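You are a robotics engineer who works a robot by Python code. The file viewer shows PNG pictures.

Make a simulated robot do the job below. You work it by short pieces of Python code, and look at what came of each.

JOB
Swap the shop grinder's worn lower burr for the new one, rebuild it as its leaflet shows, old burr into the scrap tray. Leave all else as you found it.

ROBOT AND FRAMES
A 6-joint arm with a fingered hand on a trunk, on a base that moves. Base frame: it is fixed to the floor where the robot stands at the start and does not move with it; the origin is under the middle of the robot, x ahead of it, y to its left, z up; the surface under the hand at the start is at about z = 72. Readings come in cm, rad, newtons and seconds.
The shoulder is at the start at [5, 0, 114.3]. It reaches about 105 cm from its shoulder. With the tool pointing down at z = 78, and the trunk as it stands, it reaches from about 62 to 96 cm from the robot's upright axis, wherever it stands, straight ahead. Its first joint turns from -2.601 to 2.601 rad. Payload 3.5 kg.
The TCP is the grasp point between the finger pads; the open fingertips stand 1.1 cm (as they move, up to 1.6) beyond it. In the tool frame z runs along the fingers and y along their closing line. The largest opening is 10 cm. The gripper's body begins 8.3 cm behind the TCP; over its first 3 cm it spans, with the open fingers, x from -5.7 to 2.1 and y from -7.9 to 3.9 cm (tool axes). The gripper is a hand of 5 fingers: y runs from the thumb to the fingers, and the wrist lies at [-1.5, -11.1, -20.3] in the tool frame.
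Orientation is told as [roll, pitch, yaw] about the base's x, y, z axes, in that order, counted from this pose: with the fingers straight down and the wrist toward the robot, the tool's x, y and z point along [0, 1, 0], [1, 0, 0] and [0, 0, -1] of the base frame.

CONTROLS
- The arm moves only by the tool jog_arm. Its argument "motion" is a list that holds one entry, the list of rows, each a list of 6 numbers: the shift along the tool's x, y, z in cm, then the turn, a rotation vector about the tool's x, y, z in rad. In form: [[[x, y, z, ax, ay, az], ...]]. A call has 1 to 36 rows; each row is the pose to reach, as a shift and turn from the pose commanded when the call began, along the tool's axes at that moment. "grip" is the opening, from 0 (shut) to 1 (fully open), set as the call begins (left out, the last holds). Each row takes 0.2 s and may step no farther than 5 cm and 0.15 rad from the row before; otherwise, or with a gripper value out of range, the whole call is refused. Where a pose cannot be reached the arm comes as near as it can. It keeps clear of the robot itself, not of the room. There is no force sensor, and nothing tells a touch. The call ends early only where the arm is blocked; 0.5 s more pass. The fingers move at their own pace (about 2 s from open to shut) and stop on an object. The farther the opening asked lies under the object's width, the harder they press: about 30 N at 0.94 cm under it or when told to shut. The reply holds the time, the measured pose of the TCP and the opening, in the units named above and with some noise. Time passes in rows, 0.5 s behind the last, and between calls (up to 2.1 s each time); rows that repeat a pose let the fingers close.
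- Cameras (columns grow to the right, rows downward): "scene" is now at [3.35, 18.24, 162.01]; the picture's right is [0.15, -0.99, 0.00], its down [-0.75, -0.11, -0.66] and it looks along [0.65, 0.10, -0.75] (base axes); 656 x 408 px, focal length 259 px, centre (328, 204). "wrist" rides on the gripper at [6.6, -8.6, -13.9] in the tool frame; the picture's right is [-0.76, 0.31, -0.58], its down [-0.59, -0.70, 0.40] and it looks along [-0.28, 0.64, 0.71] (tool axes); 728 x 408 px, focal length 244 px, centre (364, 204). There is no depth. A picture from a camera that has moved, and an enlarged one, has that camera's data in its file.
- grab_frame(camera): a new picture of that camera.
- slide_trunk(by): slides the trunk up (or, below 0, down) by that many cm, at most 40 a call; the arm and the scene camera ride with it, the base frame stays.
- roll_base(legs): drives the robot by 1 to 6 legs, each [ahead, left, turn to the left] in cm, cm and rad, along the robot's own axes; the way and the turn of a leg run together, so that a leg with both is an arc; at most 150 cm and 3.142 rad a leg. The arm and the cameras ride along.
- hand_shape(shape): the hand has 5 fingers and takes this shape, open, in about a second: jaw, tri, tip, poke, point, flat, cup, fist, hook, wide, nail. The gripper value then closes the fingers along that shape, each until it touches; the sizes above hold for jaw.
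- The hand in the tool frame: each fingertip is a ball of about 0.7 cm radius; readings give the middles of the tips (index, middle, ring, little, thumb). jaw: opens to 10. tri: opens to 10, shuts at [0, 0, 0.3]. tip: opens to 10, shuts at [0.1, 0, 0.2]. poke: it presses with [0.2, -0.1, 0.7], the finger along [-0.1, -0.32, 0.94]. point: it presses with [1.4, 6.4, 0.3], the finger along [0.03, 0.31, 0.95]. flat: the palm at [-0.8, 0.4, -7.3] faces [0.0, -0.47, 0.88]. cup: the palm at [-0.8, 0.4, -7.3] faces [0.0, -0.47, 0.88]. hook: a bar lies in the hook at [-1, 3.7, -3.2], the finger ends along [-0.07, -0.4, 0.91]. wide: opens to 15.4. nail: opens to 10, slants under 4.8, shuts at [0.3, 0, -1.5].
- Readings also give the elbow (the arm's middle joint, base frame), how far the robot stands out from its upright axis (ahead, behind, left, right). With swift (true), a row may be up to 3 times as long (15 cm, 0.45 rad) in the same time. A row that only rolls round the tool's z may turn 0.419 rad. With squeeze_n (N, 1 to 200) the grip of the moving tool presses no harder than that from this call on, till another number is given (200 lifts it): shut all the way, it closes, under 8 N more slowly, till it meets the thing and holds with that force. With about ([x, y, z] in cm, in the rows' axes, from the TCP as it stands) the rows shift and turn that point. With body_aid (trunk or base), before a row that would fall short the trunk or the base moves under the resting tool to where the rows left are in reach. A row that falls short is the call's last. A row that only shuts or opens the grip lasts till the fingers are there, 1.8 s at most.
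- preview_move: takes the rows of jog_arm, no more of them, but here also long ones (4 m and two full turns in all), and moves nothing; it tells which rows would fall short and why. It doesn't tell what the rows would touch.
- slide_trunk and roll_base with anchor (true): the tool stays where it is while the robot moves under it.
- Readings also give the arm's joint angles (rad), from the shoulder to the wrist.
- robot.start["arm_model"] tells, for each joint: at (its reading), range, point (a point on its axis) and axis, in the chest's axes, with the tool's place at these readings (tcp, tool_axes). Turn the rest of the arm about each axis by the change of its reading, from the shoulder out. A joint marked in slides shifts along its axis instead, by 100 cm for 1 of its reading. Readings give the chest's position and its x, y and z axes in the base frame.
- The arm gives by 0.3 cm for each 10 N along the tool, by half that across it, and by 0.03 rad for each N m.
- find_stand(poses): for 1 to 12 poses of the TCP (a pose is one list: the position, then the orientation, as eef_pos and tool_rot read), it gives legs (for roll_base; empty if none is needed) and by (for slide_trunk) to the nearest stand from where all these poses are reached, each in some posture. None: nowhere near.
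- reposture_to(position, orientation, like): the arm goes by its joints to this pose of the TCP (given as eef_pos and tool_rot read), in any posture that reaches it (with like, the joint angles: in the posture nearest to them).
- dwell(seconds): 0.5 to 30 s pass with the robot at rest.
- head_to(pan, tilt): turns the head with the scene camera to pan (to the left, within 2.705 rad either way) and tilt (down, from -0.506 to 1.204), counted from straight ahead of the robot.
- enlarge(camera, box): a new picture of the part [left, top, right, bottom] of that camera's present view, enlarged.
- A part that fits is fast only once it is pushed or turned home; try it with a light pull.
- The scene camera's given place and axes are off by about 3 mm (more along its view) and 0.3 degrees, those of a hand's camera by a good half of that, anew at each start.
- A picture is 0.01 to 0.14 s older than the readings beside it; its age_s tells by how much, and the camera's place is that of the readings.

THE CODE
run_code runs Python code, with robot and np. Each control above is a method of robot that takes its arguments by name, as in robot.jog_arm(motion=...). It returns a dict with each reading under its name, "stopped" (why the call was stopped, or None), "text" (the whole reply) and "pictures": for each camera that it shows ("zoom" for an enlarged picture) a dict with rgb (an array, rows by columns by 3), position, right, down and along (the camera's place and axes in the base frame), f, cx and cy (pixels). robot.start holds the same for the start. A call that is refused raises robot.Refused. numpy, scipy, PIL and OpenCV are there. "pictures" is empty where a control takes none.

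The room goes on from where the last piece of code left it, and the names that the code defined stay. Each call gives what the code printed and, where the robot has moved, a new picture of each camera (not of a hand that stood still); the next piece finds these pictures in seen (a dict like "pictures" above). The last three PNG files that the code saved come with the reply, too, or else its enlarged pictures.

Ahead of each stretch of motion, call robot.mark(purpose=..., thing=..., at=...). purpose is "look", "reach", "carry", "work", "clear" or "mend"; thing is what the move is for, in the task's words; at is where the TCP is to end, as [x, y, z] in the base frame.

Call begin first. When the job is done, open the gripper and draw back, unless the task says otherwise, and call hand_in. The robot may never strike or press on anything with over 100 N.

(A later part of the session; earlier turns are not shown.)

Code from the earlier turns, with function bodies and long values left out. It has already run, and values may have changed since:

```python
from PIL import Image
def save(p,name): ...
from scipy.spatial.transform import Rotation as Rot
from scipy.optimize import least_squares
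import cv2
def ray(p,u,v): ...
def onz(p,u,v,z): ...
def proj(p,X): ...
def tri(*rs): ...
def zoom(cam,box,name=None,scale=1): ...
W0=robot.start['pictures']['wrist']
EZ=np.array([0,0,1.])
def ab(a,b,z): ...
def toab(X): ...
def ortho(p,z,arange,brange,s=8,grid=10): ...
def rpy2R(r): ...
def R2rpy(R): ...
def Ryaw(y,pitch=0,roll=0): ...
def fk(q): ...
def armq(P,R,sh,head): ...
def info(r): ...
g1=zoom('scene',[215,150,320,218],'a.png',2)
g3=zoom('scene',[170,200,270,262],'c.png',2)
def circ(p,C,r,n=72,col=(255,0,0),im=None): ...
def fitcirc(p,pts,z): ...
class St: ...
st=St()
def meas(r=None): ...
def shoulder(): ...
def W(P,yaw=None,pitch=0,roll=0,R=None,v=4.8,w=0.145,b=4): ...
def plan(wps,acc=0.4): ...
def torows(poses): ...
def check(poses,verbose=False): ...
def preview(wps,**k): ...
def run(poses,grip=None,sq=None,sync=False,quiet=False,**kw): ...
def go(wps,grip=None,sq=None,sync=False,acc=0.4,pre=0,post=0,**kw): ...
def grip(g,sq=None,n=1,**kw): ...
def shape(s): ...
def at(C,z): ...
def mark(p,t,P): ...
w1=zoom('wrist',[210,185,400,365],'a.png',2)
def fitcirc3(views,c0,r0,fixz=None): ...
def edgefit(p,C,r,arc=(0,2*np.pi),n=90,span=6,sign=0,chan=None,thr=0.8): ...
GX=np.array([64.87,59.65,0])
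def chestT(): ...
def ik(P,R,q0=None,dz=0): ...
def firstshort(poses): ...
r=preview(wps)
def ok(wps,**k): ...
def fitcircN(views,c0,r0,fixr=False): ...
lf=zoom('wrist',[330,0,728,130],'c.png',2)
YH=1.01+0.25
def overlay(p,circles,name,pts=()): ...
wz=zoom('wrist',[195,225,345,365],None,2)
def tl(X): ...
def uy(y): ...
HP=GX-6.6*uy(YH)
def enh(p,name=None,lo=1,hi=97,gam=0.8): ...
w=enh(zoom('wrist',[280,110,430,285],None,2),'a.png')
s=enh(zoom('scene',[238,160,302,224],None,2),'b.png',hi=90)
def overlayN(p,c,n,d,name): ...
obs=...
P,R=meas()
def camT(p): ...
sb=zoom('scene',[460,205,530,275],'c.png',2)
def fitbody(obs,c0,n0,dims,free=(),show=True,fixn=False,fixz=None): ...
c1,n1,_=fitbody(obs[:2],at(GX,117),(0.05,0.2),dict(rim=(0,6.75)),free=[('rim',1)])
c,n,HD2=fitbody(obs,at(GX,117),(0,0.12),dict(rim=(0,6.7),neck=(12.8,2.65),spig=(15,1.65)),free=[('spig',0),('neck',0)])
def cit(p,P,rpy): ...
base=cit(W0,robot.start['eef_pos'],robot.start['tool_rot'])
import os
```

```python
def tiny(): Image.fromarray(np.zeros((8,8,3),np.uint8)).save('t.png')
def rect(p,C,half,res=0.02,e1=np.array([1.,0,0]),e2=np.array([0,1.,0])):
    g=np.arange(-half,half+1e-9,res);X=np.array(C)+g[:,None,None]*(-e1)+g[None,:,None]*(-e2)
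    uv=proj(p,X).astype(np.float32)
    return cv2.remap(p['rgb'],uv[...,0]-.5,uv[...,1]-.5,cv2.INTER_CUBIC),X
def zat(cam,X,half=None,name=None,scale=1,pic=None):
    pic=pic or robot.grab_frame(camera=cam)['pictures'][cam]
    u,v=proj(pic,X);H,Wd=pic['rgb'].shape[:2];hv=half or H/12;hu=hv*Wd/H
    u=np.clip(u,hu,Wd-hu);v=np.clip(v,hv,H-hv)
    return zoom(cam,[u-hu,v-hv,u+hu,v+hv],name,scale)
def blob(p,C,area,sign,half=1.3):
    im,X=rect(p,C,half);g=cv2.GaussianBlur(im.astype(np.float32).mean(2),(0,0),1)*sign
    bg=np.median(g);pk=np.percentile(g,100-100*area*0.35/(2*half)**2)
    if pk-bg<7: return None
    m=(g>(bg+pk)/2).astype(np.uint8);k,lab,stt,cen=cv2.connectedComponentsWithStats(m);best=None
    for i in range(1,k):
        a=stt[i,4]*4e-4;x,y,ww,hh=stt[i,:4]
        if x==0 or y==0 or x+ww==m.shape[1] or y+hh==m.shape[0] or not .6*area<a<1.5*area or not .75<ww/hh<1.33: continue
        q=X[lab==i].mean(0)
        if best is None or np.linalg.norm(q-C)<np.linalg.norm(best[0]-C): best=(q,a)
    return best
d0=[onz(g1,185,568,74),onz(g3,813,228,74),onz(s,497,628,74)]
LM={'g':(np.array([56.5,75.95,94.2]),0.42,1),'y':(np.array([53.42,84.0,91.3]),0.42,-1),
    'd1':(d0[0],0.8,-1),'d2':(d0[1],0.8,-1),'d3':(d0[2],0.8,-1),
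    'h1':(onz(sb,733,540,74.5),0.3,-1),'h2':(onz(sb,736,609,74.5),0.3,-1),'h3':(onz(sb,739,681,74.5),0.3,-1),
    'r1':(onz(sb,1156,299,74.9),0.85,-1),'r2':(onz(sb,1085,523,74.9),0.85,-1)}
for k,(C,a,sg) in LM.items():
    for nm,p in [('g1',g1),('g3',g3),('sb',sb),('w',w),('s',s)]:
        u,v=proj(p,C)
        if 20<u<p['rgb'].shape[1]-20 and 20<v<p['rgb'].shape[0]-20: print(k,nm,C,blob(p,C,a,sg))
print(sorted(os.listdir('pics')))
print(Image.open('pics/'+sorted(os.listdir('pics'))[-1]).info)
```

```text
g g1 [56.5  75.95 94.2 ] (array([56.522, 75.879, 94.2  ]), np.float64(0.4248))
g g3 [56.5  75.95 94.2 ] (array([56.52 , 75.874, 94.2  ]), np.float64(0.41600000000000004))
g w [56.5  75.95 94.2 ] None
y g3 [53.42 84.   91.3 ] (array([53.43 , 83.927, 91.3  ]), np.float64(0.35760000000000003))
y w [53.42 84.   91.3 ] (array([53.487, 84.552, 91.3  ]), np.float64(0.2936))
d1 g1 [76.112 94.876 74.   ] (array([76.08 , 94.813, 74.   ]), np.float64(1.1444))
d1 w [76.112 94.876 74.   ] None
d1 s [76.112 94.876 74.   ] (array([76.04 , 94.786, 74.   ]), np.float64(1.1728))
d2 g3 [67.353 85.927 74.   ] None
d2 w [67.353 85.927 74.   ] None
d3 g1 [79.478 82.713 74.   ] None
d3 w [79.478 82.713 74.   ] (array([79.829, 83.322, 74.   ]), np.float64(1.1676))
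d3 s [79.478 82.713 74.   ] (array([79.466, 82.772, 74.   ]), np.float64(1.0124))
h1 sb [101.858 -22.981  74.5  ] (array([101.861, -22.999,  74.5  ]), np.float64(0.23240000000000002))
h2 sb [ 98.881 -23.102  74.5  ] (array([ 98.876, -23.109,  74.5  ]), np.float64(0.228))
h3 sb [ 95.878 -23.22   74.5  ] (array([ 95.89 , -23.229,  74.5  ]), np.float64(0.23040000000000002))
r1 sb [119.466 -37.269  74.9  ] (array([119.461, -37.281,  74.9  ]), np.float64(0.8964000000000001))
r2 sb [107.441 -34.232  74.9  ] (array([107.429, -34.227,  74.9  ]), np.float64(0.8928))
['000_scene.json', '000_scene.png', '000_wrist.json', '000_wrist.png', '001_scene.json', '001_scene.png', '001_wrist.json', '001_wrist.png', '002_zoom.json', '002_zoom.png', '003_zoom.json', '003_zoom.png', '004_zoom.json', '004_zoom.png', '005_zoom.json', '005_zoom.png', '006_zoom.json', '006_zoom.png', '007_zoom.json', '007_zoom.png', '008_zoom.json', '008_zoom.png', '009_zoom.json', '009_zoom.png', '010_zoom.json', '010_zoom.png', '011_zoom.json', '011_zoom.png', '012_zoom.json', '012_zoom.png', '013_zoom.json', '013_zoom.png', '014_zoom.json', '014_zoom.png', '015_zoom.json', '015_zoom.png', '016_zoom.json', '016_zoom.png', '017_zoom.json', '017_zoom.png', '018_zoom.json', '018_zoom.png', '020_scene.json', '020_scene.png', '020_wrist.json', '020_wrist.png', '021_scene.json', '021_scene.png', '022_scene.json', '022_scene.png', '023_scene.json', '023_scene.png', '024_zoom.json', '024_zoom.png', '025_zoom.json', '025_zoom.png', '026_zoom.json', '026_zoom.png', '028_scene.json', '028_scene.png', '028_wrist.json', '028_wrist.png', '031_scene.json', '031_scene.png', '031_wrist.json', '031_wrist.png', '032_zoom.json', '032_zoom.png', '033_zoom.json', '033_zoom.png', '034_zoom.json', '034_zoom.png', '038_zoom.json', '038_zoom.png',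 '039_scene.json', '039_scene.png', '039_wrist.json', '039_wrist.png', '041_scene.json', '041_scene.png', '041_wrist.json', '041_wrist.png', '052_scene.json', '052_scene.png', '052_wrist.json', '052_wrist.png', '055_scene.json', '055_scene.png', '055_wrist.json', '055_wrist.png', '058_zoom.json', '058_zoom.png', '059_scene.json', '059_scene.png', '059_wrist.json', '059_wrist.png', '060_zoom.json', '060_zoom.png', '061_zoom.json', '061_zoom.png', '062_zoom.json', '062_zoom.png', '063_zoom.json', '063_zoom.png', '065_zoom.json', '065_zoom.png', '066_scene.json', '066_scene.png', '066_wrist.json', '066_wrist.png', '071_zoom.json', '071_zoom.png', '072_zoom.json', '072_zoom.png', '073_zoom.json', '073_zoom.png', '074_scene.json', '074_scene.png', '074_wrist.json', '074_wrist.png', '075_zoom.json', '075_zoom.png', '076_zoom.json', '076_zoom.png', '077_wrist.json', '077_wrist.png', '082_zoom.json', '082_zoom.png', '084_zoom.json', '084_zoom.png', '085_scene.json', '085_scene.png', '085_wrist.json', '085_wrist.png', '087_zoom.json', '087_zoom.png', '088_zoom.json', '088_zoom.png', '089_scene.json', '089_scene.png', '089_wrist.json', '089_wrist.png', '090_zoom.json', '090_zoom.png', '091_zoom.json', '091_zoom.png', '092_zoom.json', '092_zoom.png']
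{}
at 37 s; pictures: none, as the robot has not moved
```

```python
import json,glob
print(open('pics/092_zoom.json').read())
for k,a in dict(d1=1.15,d2=1.15,d3=1.15,h1=.23,h2=.23,h3=.23,r1=.9,r2=.9,g=.42,y=.36).items(): LM[k]=(LM[k][0],a,LM[k][2])
OBS={};DONE=set()
def loadpic(f):
    d=json.load(open(f));p={k:(np.array(v) if isinstance(v,list) else v) for k,v in d.items()}
    p['rgb']=np.array(Image.open(f[:-5]+'.png').convert('RGB'));return p
def harvest():
    for f in sorted(glob.glob('pics/*_zoom.json')):
        if f in DONE: continue
        DONE.add(f);p=loadpic(f);cam='wrist' if p['rgb'].shape[1]==728 else 'scene'
        key=(cam,tuple(np.round(p['position'],2)),tuple(np.round(p['along'],4)))
        for k,(C,a,sg) in LM.items():
            D=(C-p['position'])@p['along']
            if D<3 or p['f']/D<7: continue
            u,v=proj(p,C)
            if not(12<u<p['rgb'].shape[1]-12 and 12<v<p['rgb'].shape[0]-12): continue
            b=blob(p,C,a,sg,half=1.7 if a>.5 else 1.3)
            if b is None or np.linalg.norm(b[0]-C)>1.3: continue
            o,A=camT(p);x=A.T@(b[0]-o)
            e=OBS.setdefault(key,dict(cam=cam,o=o,A=A,f=f,pts={}))
            if k not in e['pts'] or e['pts'][k][1]<p['f']: e['pts'][k]=(x/np.linalg.norm(x),p['f'])
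def survey(cams=('wrist','scene')):
    for cam in cams:
        pic=robot.grab_frame(camera=cam)['pictures'][cam];H,Wd=pic['rgb'].shape[:2];todo=[]
        for k,(C,a,sg) in LM.items():
            if (C-pic['position'])@pic['along']<3: continue
            u,v=proj(pic,C)
            if 5<u<Wd-5 and 5<v<H-5 and not any(abs(u-a_)<45 and abs(v-b_)<28 for a_,b_ in todo):
                todo.append((u,v));zat(cam,C,pic=pic,half=H/10)
    harvest();tiny()
survey()
for k,e in OBS.items(): print(e['f'],k[0],k[1],list(e['pts']))
```

```text
{"position": [21.46, 20.0, 168.32], "right": [0.411, -0.9116, 0.0014], "down": [-0.6875, -0.311, -0.6562], "along": [0.5986, 0.2687, -0.7546], "f": 1507.1, "cx": -645.4, "cy": -5.8, "age_s": 0.02}
pics/003_zoom.json scene (np.float64(3.35), np.float64(18.24), np.float64(162.01)) ['g', 'y', 'h1', 'h2', 'h3', 'r1', 'r2', 'd1', 'd3']
pics/012_zoom.json wrist (np.float64(67.75), np.float64(-4.26), np.float64(146.54)) ['h1', 'h2', 'h3', 'r1', 'r2']
pics/024_zoom.json scene (np.float64(21.62), np.float64(19.84), np.float64(162.0)) ['g', 'd1', 'y']
pics/032_zoom.json wrist (np.float64(58.74), np.float64(50.29), np.float64(133.92)) ['g']
pics/033_zoom.json scene (np.float64(21.47), np.float64(20.0), np.float64(161.99)) ['d1', 'h1', 'h2', 'h3', 'r2']
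pics/038_zoom.json scene (np.float64(21.48), np.float64(20.0), np.float64(161.98)) ['g', 'y', 'd1']
pics/058_zoom.json scene (np.float64(21.5), np.float64(19.74), np.float64(168.35)) ['h1', 'h2', 'h3', 'r2', 'g', 'd1', 'd3']
pics/071_zoom.json wrist (np.float64(55.98), np.float64(53.41), np.float64(131.31)) ['g', 'y']
pics/072_zoom.json scene (np.float64(21.46), np.float64(20.01), np.float64(168.32)) ['g', 'y', 'd1', 'd3']
pics/082_zoom.json wrist (np.float64(53.82), np.float64(47.22), np.float64(124.1)) ['g']
pics/084_zoom.json scene (np.float64(21.48), np.float64(20.02), np.float64(168.32)) ['g', 'd1']
pics/087_zoom.json wrist (np.float64(53.95), np.float64(47.24), np.float64(129.45)) ['g', 'y']
pics/088_zoom.json scene (np.float64(21.46), np.float64(20.0), np.float64(168.32)) ['g', 'd1', 'd3', 'h1', 'h2', 'h3', 'r1', 'r2', 'y']
at 37 s; pictures: t.png
```

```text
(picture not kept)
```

```python
def align(n_t,yaw):
    R=Ryaw(yaw);n=R@n_t/np.linalg.norm(n_t);ax=np.cross(n,EZ);s_=np.linalg.norm(ax)
    return Rot.from_rotvec(ax/max(s_,1e-12)*np.arctan2(s_,n[2])).as_matrix()@R
def Wo(X,yaw,tip_t,n_t,**k):
    R=align(n_t,yaw);return W(np.array(X)-R@tip_t,R=R,**k)
HOLE=np.array([115.7,-18.5,74.5])
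ht=np.array([-0.5,5.1,14.0]);hn=np.array([0,0.14,-0.99])
wps=[W(at(HP,118.5),YH,b=3),Wo(ab(86,25,104.5),1.0,ht,hn,b=12),Wo(ab(98,-15,104),0.5,ht,hn,b=14),Wo(ab(104,-43,96),0.25,ht,hn,b=12),Wo(at(HOLE,83),0.25,ht,hn,b=4),Wo(at(HOLE,77),0.25,ht,hn,v=2.5)]
if ok(wps,acc=.25):
    go(wps,acc=.25)
    survey()
    w=enh(zat('wrist',HOLE+[0,0,6],half=90,scale=1.5),'a.png');s=enh(zat('scene',HOLE+[0,0,8],half=34,scale=1.6),'b.png')
```

```text
rows 26 L 48.1..74.1 bend 0.83..1.29 el -0.16..0.34
would fall short: row 7, 8 (row 7: joint 3 at its end (1 is at the shoulder); short by 3.5 cm and 0.052 rad; another posture of the arm reaches the last pose; with body_aid the robot looks for a place from which the rows are in reach)
1 [ 74.816  34.654 116.102] [ 0.059  0.239 -1.267 -0.384]
2 [ 74.938  34.352 117.806] [ 0.062  0.238 -1.294 -0.377]
3 [ 76.013  31.685 118.319] [ 0.05   0.248 -1.28  -0.377]
4 [ 77.577  27.805 118.082] [ 0.032  0.265 -1.243 -0.384]
5 [ 79.274  23.327 117.853] [ 0.016  0.285 -1.209 -0.399]
6 [ 80.823  18.793 117.692] [ 0.006  0.306 -1.192 -0.418]
7 [ 82.268  14.223 117.578] [ 0.001  0.326 -1.186 -0.442]
8 [ 83.635   9.628 117.498] [ 0.001  0.344 -1.187 -0.467]
9 [ 84.964   5.022 117.435] [ 0.005  0.361 -1.191 -0.492]
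10 [ 86.293   0.415 117.372] [ 0.013  0.376 -1.192 -0.514]
11 [ 87.619  -4.192 117.296] [ 0.025  0.389 -1.189 -0.534]
12 [ 88.909  -8.802 117.046] [ 0.039  0.4   -1.182 -0.554]
13 [ 90.15  -13.408 116.568] [ 0.055  0.412 -1.171 -0.575]
14 [ 91.337 -17.999 115.863] [ 0.073  0.424 -1.155 -0.596]
15 [ 92.468 -22.564 114.93 ] [ 0.092  0.435 -1.136 -0.618]
16 [ 93.54  -27.091 113.775] [ 0.114  0.447 -1.114 -0.641]
17 [ 94.562 -31.578 112.43 ] [ 0.137  0.459 -1.091 -0.664]
18 [ 95.589 -35.96  110.785] [ 0.161  0.47  -1.064 -0.686]
19 [ 96.629 -40.053 108.527] [ 0.186  0.483 -1.032 -0.711]
20 [ 97.647 -43.518 105.398] [ 0.21   0.502 -0.992 -0.746]
21 [ 98.544 -45.794 101.328] [ 0.229  0.53  -0.947 -0.794]
22 [ 99.205 -47.266  97.728] [ 0.245  0.555 -0.91  -0.838]
23 [ 99.5   -47.924  95.026] [ 0.253  0.574 -0.882 -0.868]
24 [ 99.566 -48.07   92.543] [ 0.257  0.59  -0.855 -0.893]
25 [ 99.566 -48.07   90.75 ] [ 0.26   0.602 -0.835 -0.911]
26 [ 99.566 -48.07   90.148] [ 0.261  0.606 -0.828 -0.917]
at 37 s; pictures: scene, wrist
```

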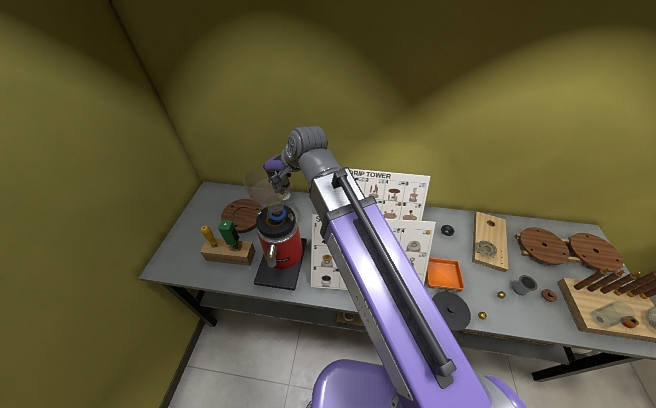

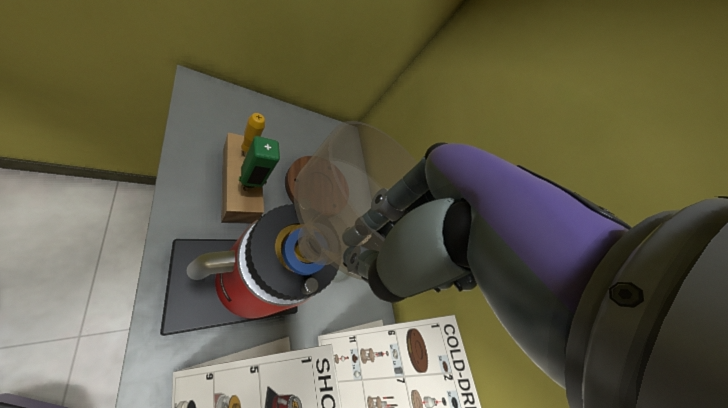

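```python
def ok(wps,**k):
    ps=plan(wps,**k); r=robot.preview_move(motion=[torows(ps[:36])]); good='every row' in r['text']
    if not good or len(ps)>36: check(ps);print(r['text'].split('\n')[0][:260]);tiny()
    return good and len(ps)<=36
wps=[W(at(HP,118.5),YH,b=3),Wo(ab(91,25,104.5),1.0,ht,hn,b=12),Wo(ab(101,-15,104),0.5,ht,hn,b=14),Wo(ab(104,-43,96),0.25,ht,hn,b=12),Wo(at(HOLE,83),0.25,ht,hn,b=4),Wo(at(HOLE,77),0.25,ht,hn,v=2.5)]
if ok(wps,acc=.25):
    go(wps,acc=.25)
    survey()
    w=enh(zat('wrist',HOLE+[0,0,6],half=90,scale=1.5),'a.png');s=enh(zat('scene',HOLE+[0,0,8],half=34,scale=1.6),'b.png')
```

```text
t 43.9 n 27 stop None pos [108.61 -19.6   89.88] rpy [0.006, -0.141, 0.252] gap 0.01 err [-0.174  0.15  -0.268] [0.006 0.001 0.003]
at 44 s; pictures: scene, wrist, t.png, a.png, b.png
```

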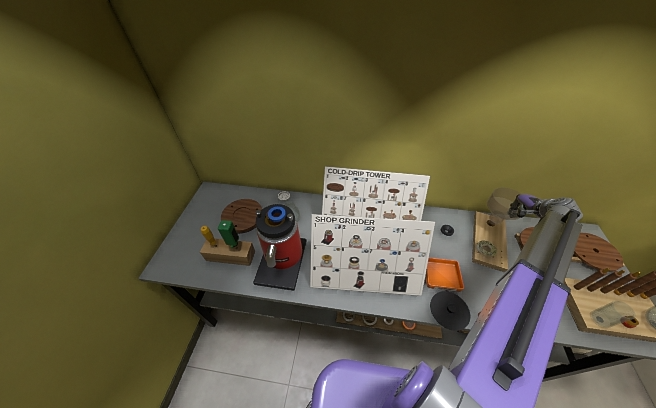

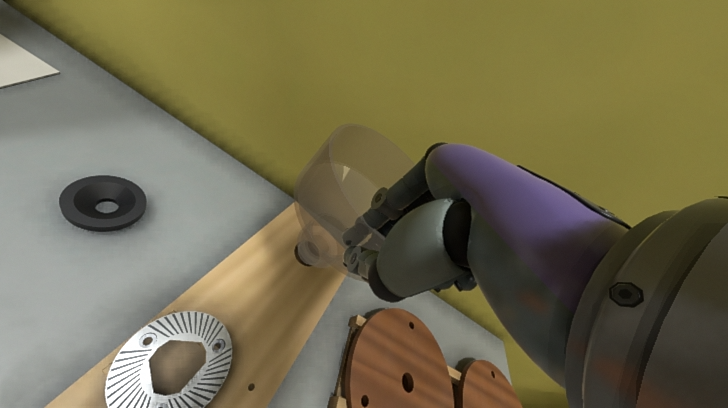

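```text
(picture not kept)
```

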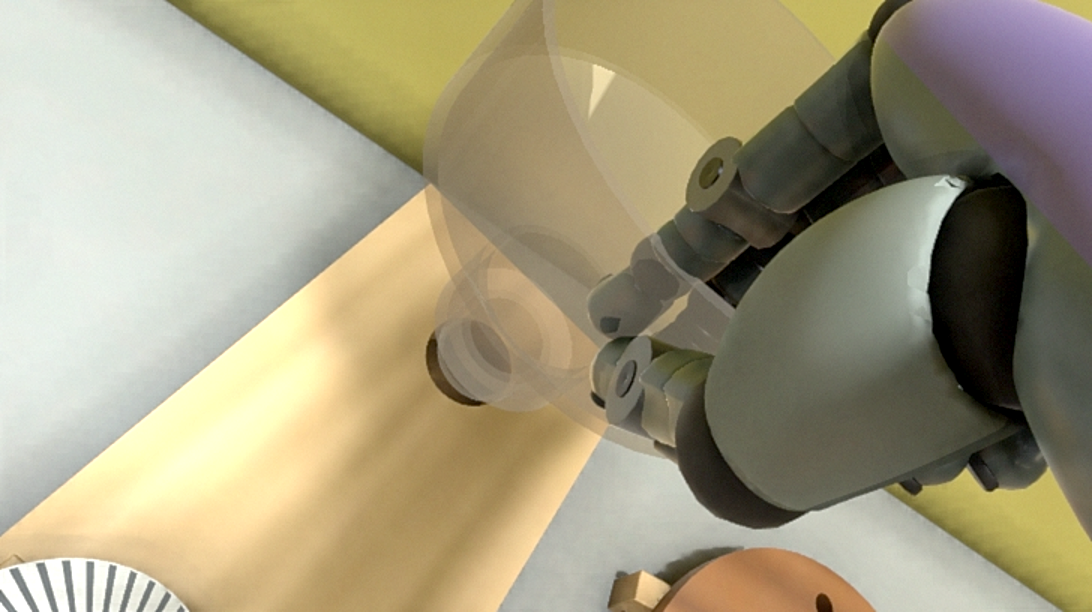

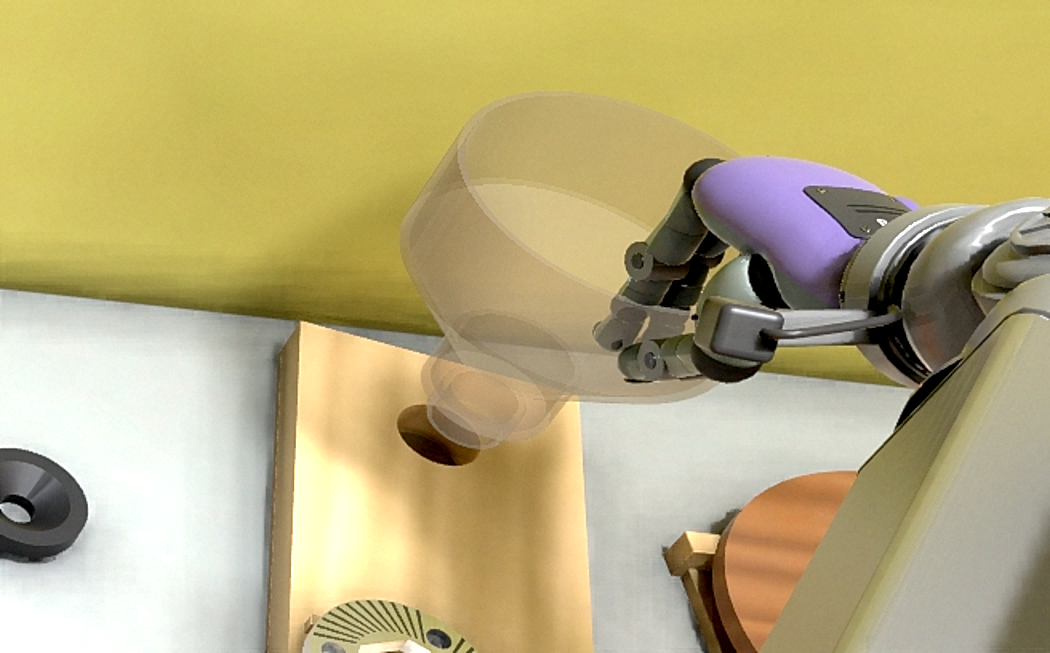

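```python
CAL={'scene':np.zeros(6),'wrist':np.zeros(6)}
def ba(sp=0.03,sr=0.0007,verbose=True):
    keys=list(OBS);names=sorted({k for e in OBS.values() for k in e['pts']})
    x0=np.r_[CAL['scene'],CAL['wrist'],np.concatenate([LM[k][0] for k in names]),np.zeros(6*len(keys))]
    n0=12+3*len(names)
    def res(x):
        o=[];L={k:x[12+3*i:15+3*i] for i,k in enumerate(names)}
        for j,key in enumerate(keys):
            e=OBS[key];nz=x[n0+6*j:n0+6*j+6];d=(x[:6] if e['cam']=='scene' else x[6:12])+nz
            A=e['A']@Rot.from_rotvec(d[3:]).as_matrix();c=e['o']+e['A']@d[:3]
            for k,(dv,f) in e['pts'].items():
                v=A.T@(L[k]-c);D=np.linalg.norm(v);r=v/D-dv;o.extend(r/np.hypot(0.4/f,0.012/D))
        o.extend(x[:3]/[.3,.3,.5]);o.extend(x[3:6]/.005);o.extend(x[6:9]/[.17,.17,.3]);o.extend(x[9:12]/.003)
        o.extend((x[n0:].reshape(-1,6)/([sp]*3+[sr]*3)).ravel())
        for k in names: o.extend((L[k]-LM[k][0])/3)
        return np.array(o)
    s=least_squares(res,x0,loss='soft_l1',f_scale=2,x_scale='jac',max_nfev=30)
    x=s.x;cov=np.linalg.inv(s.jac.T@s.jac);sd=np.sqrt(np.diag(cov))
    CAL['scene'],CAL['wrist']=x[:6],x[6:12]
    for i,k in enumerate(names): LM[k]=(x[12+3*i:15+3*i],)+LM[k][1:]
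    if verbose:
        print('cost',round(s.cost,1),'nobs',sum(len(e['pts']) for e in OBS.values()))
        for nm,a in (('scene',0),('wrist',6)): print(nm,x[a:a+3],x[a+3:a+6]*1e3,'sd',sd[a:a+3],sd[a+3:a+6]*1e3)
        print({k:np.round(LM[k][0],2).tolist() for k in names})
    ba.noise={keys[j]:x[n0+6*j:n0+6*j+6] for j in range(len(keys))}
def cal(p):
    if p.get('cal'): p=dict(p,**p['raw'])
    cam=p.get('cam') or ('scene' if np.array(p['position'])[2]>150 else 'wrist');d=CAL[cam];o,A=camT(p)
    q=dict(p);q['raw']={k:p[k] for k in ('position','right','down','along')};q['cal']=True
    B=A@Rot.from_rotvec(d[3:]).as_matrix();q['position']=o+A@d[:3];q['right'],q['down'],q['along']=B.T
    return q
print([ (k[0],list(e['pts'])) for k,e in list(OBS.items())[-2:]])
ba()
w=cal(enh(zat('wrist',HOLE+[0,0,2],half=34,scale=1.5),'a.png'));s=cal(enh(zat('scene',HOLE+[0,0,2],half=20,scale=1.6),'b.png'))
```

```text
[('wrist', ['r1']), ('scene', ['g', 'y', 'd1', 'd3', 'h1', 'h2', 'h3'])]
cost 8.5 nobs 61
scene [ 0.06   0.058 -0.291] [4.145 0.245 1.122] sd [0.18  0.197 0.189] [1.651 1.586 1.501]
wrist [ 0.072  0.12  -0.017] [ 0.336  0.326 -1.183] sd [0.14  0.14  0.193] [1.665 1.94  2.225]
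{'d1': [76.17, 94.66, 74.71], 'd3': [79.81, 82.87, 74.4], 'g': [56.59, 75.79, 94.69], 'h1': [102.15, -23.11, 74.66], 'h2': [99.13, -23.21, 74.69], 'h3': [96.13, -23.32, 74.68], 'r1': [120.01, -37.58, 74.9], 'r2': [107.77, -34.41, 75.02], 'y': [53.57, 83.94, 91.7]}
at 44 s; pictures: a.png, b.png
```

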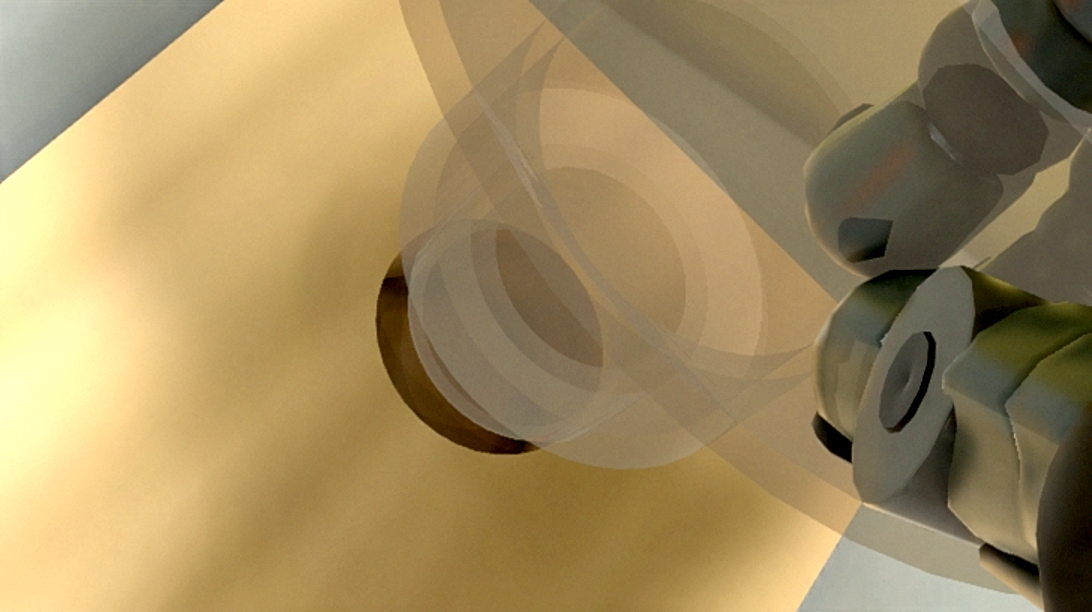

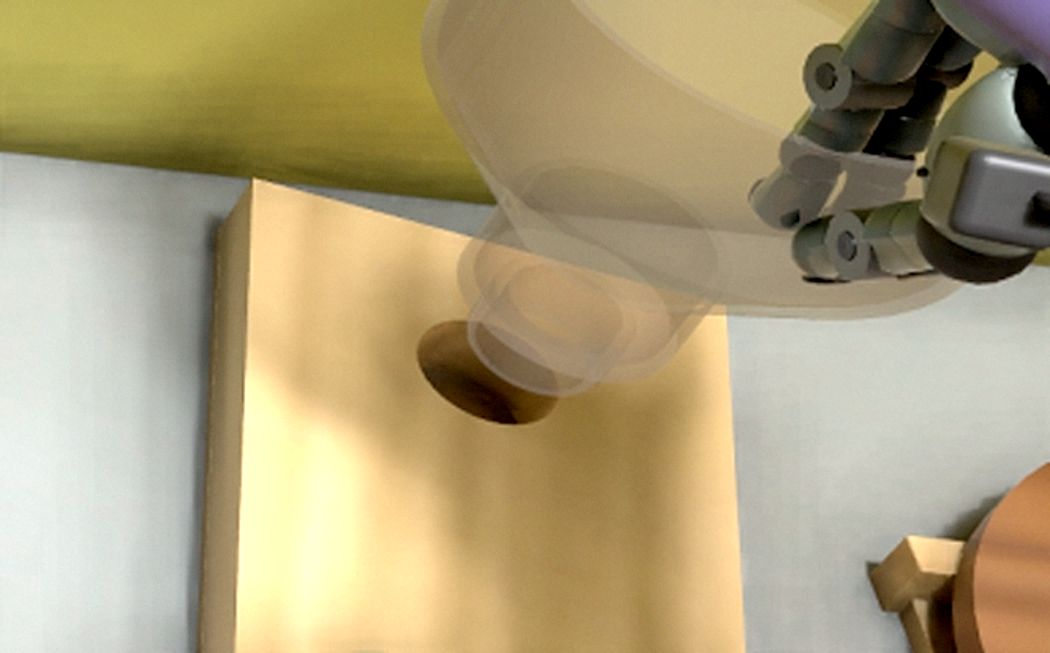

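```python
ch,_,dh=fitbody([(w,'h',[(376,318),(385,272),(400,385),(450,440),(503,455),(535,448)]),(s,'h',[(417,355),(430,330),(458,321),(445,398),(508,424),(545,415),(557,400)])],HOLE,(0,0),dict(h=(0,1.82)),free=[('h',1)],fixn=True)
osp=[(w,'spig',[(407,295),(412,265),(425,360),(470,415),(540,447),(470,219)]),(s,'spig',[(468,325),(474,348),(510,381),(560,397),(590,389)])]
cs_,_,ds_=fitbody(osp,HOLE+[0,0,2],(0,0),dict(spig=(0,1.7)),free=[('spig',1)],fixn=True)
wA=cal(loadpic(sorted(glob.glob('pics/*_zoom.json'))[-4]));sA=cal(loadpic(sorted(glob.glob('pics/*_zoom.json'))[-3]))
sc=lambda pts,k:[(u/k,v/k) for u,v in pts]
orim=[(sA,'rim',sc([(456,150),(480,108),(545,92),(640,106),(715,142),(480,205),(545,262),(600,291)],1.6)),(wA,'rim',sc([(543,10),(560,95),(600,175),(640,240),(755,0),(825,55)],1.5))]
c,n,HD2=fitbody(osp+orim,cs_+[0,0,15],(0,0),dict(rim=(0,6.75),spig=(15,1.7)),free=[('spig',0),('spig',1),('rim',1)])
print('tip',c-n*HD2['spig'][0],'hole',ch)
tiny()
```

```text
c [115.861 -18.521  74.826] n [0. 0. 1.] {'h': [0.0, 1.78]} res 0.02 0.073
c [114.371 -18.492  77.728] n [0. 0. 1.] {'spig': [0.0, 1.66]} res 0.029 0.071
c [115.405 -18.825  91.591] n [ 0.079 -0.025  0.997] {'rim': [0.0, 6.99], 'spig': [13.96, 1.65]} res 0.055 0.231
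tip [114.308 -18.479  77.675] hole [115.861 -18.521  74.826]
at 44 s; pictures: t.png
```

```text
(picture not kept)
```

```python
HOLE=ch.copy()
tipw=(c-n*HD2['spig'][0]+cs_)/2
ht=st.R.T@(tipw-st.P);hn=st.R.T@n;print(ht,hn)
go(Wo(HOLE+[0,0,0.8],0.25,ht,hn,v=1.5,w=0.04))
w=cal(enh(zat('wrist',HOLE+[0,0,2],half=34,scale=1.5),'a.png'));s=cal(enh(zat('scene',HOLE+[0,0,6],half=26,scale=1.6),'b.png'))
```

```text
[-0.149  3.897 13.121] [-0.043  0.209 -0.977]
t 45.0 n 3 stop None pos [109.16 -19.34  87.37] rpy [-0.041, -0.206, 0.252] gap 0.01 err [-0.181  0.122 -0.255] [ 0.002  0.005 -0.002]
at 45 s; pictures: scene, wrist, a.png, b.png
```

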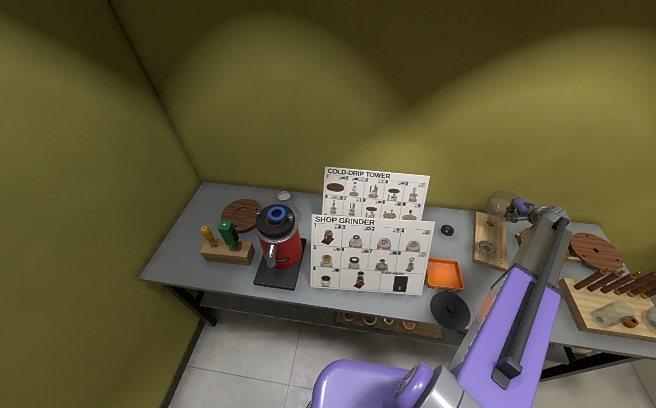

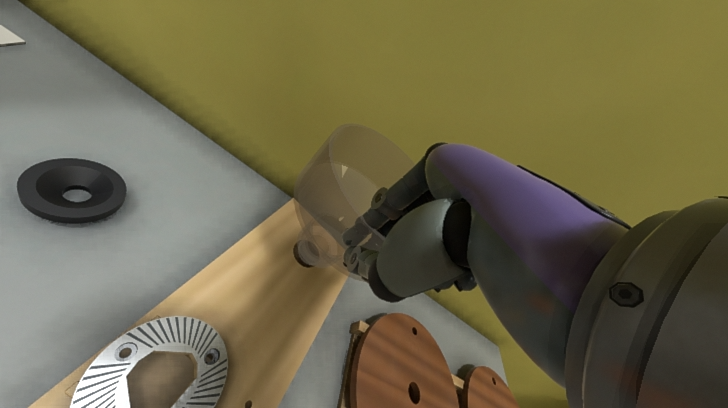

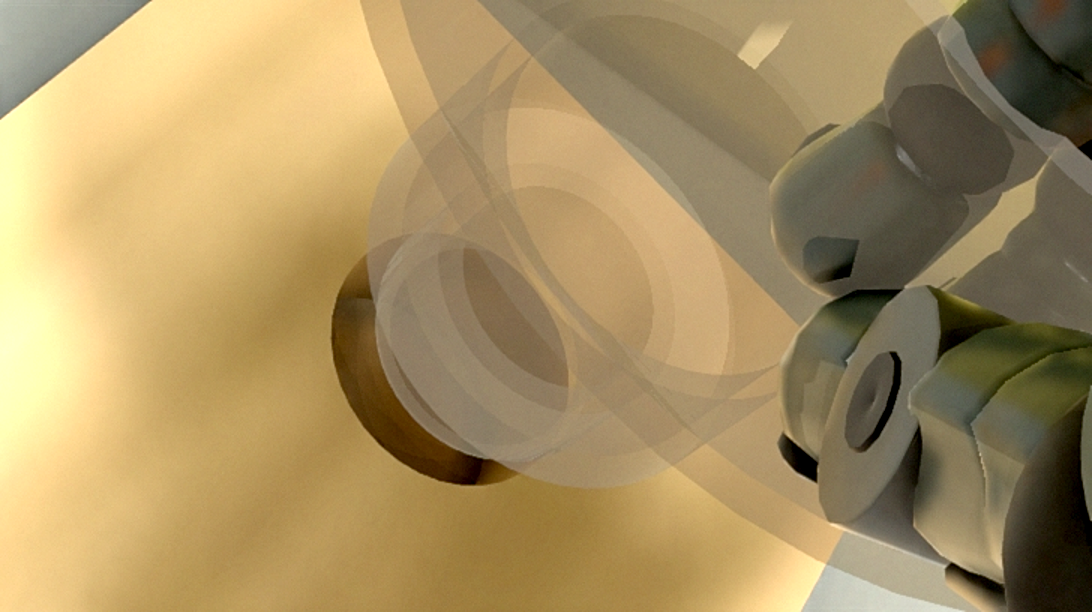

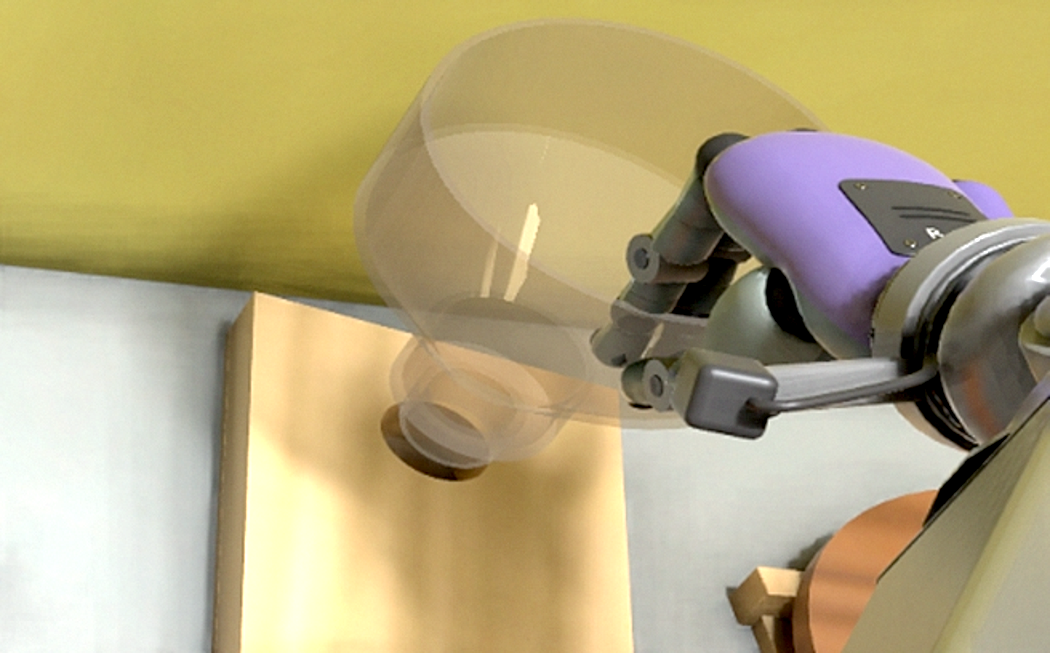

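```python
ch,_,dh=fitbody([(w,'h',[(332,335),(342,280),(366,252),(350,402),(410,465),(470,486),(515,476)]),(s,'h',[(381,425),(390,408),(403,462),(450,481),(478,476)])],HOLE,(0,0),dict(h=(0,1.78)),fixn=True)
osp=[(w,'spig',[(374,315),(381,278),(392,378),(438,434),(505,462),(440,233)]),(s,'spig',[(398,412),(404,432),(435,458),(468,467),(492,460)])]
cs_,_,ds_=fitbody(osp,HOLE+[0,0,1],(0,0),dict(spig=(0,1.65)),fixn=True)
print(cs_-ch);tiny()
```

```text
c [115.671 -18.437  75.005] n [ 0. -0.  1.] {'h': [0.0, 1.78]} res 0.022 0.05
c [115.656 -18.571  75.755] n [0. 0. 1.] {'spig': [0.0, 1.65]} res 0.023 0.044
[-0.015 -0.135  0.75 ]
at 45 s; pictures: t.png
```

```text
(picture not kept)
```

```python
P0=st.P.copy()
go([W(P0+[0,0.12,-0.4],v=.5,b=.2),W(P0+[0,0.12,-2.5],v=.7)])
print(st.last['fingertips'])
s=cal(enh(zat('scene',HOLE+[0,0,6],half=26,scale=1.6),'b.png'))
```

```text
t 46.3 n 5 stop None pos [109.2  -19.24  84.9 ] rpy [-0.041, -0.208, 0.252] gap 0.01 err [-0.141  0.102 -0.225] [ 0.003  0.003 -0.002]
[[0.84, 0.64, 0.2], [-0.93, 0.37, 0.35], [-2.26, -2.12, -5.51], [-3.22, -1.7, -6.28], [0.03, -0.61, 0.15]]
at 46 s; pictures: scene, wrist, b.png
```

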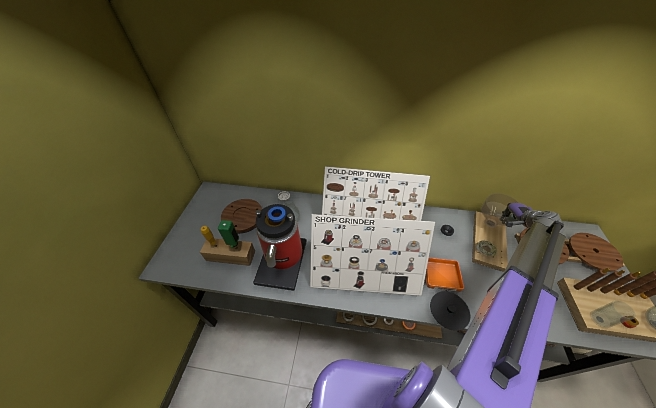

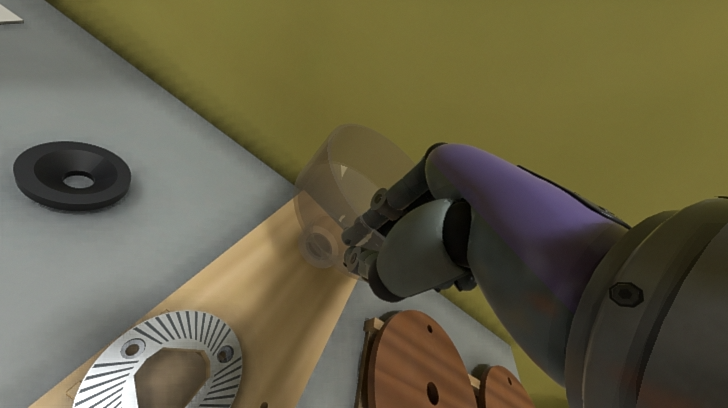

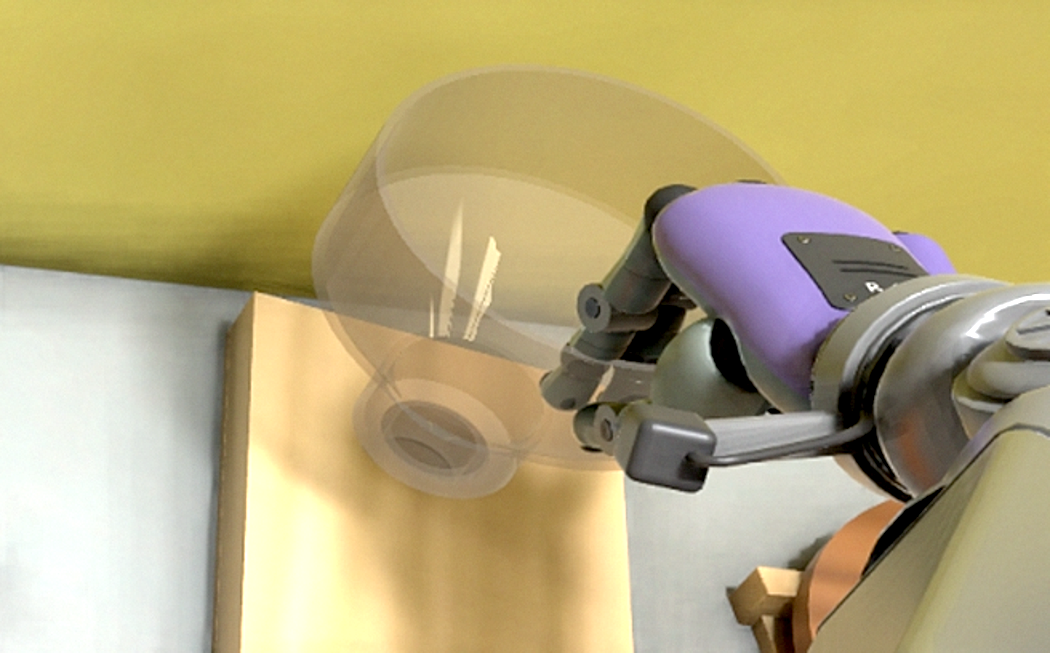

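```python
HOP_PLACE=(st.P.copy(),st.R.copy())
mark('clear','hopper',st.P+[0,0,7])
run([(st.P+[0,0,-0.1],st.R)],grip=0.3)
sg=cal(zat('scene',at(GX,97),half=26,name='a.png',scale=2))
```

```text
t 47.2 n 1 stop None pos [109.24 -19.25  84.72] rpy [-0.04, -0.211, 0.255] gap 0.15 err [-0.101  0.092 -0.305] [0.004 0.001 0.001]
at 48 s; pictures: scene, wrist, a.png
```

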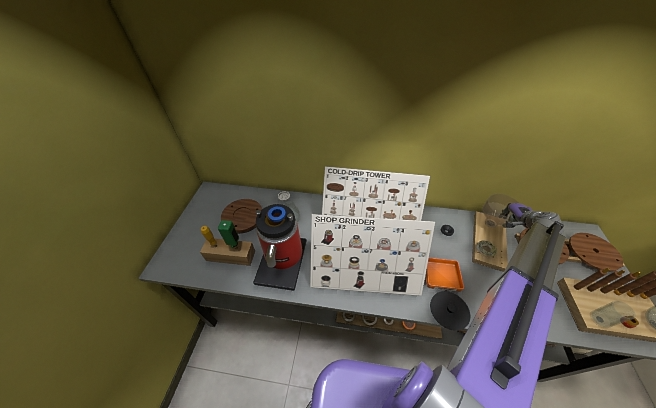

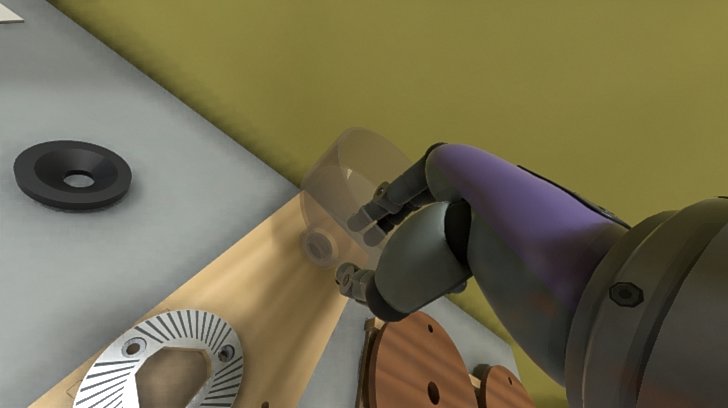

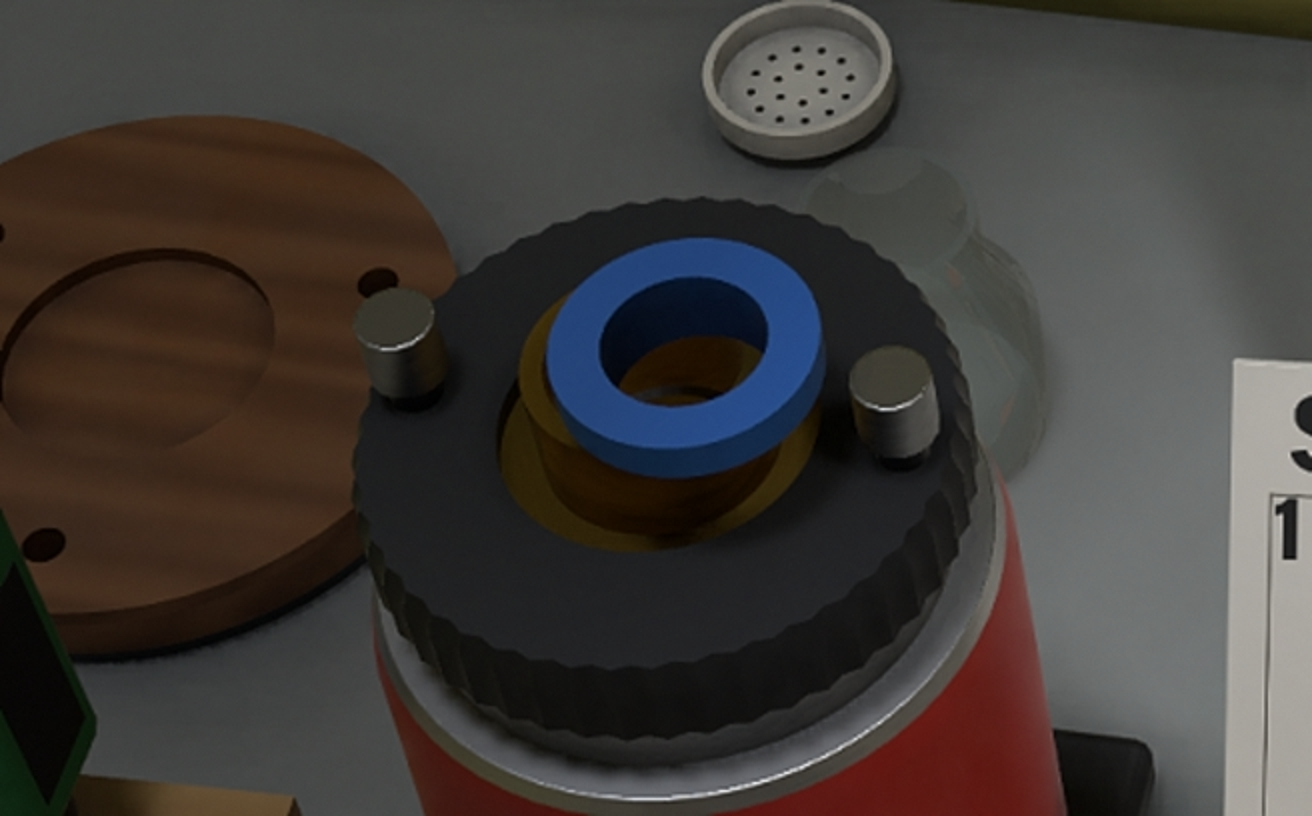

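```python
GS=np.array([65.3,58.7,100.4])
mark('reach','blue gasket',GS)
YK=1.45
wps=[W(st.P+[0,0,8],v=3.5,b=4),W(ab(96,-36,104),0.4,b=10),W(ab(92,0,107),0.8,b=15),W(ab(82,30,107),1.3,b=8),W(at(GS,104),YK)]
if ok(wps):
    go(wps,grip=0.76)
    survey()
    w=cal(zat('wrist',GS,half=60,scale=1.5,name='a.png'));s=cal(zat('scene',GS,half=22,scale=1.6,name='b.png'))
    zat('scene',HOLE+[0,0,6],half=26,name='c.png')
    print(st.last['fingertips'])
```

```text
t 53.9 n 25 stop None pos [ 65.09  58.77 104.07] rpy [0.008, -0.002, 1.447] gap 7.54 err [-0.21  0.07  0.07] [ 0.003  0.008 -0.003]
[[0.86, 4.35, 0.34], [-0.81, 4.47, 0.43], [-2.24, -1.59, -4.04], [-3.26, -1.55, -4.87], [-0.01, -4.63, 0.3]]
at 54 s; pictures: scene, wrist, a.png, b.png, c.png
```

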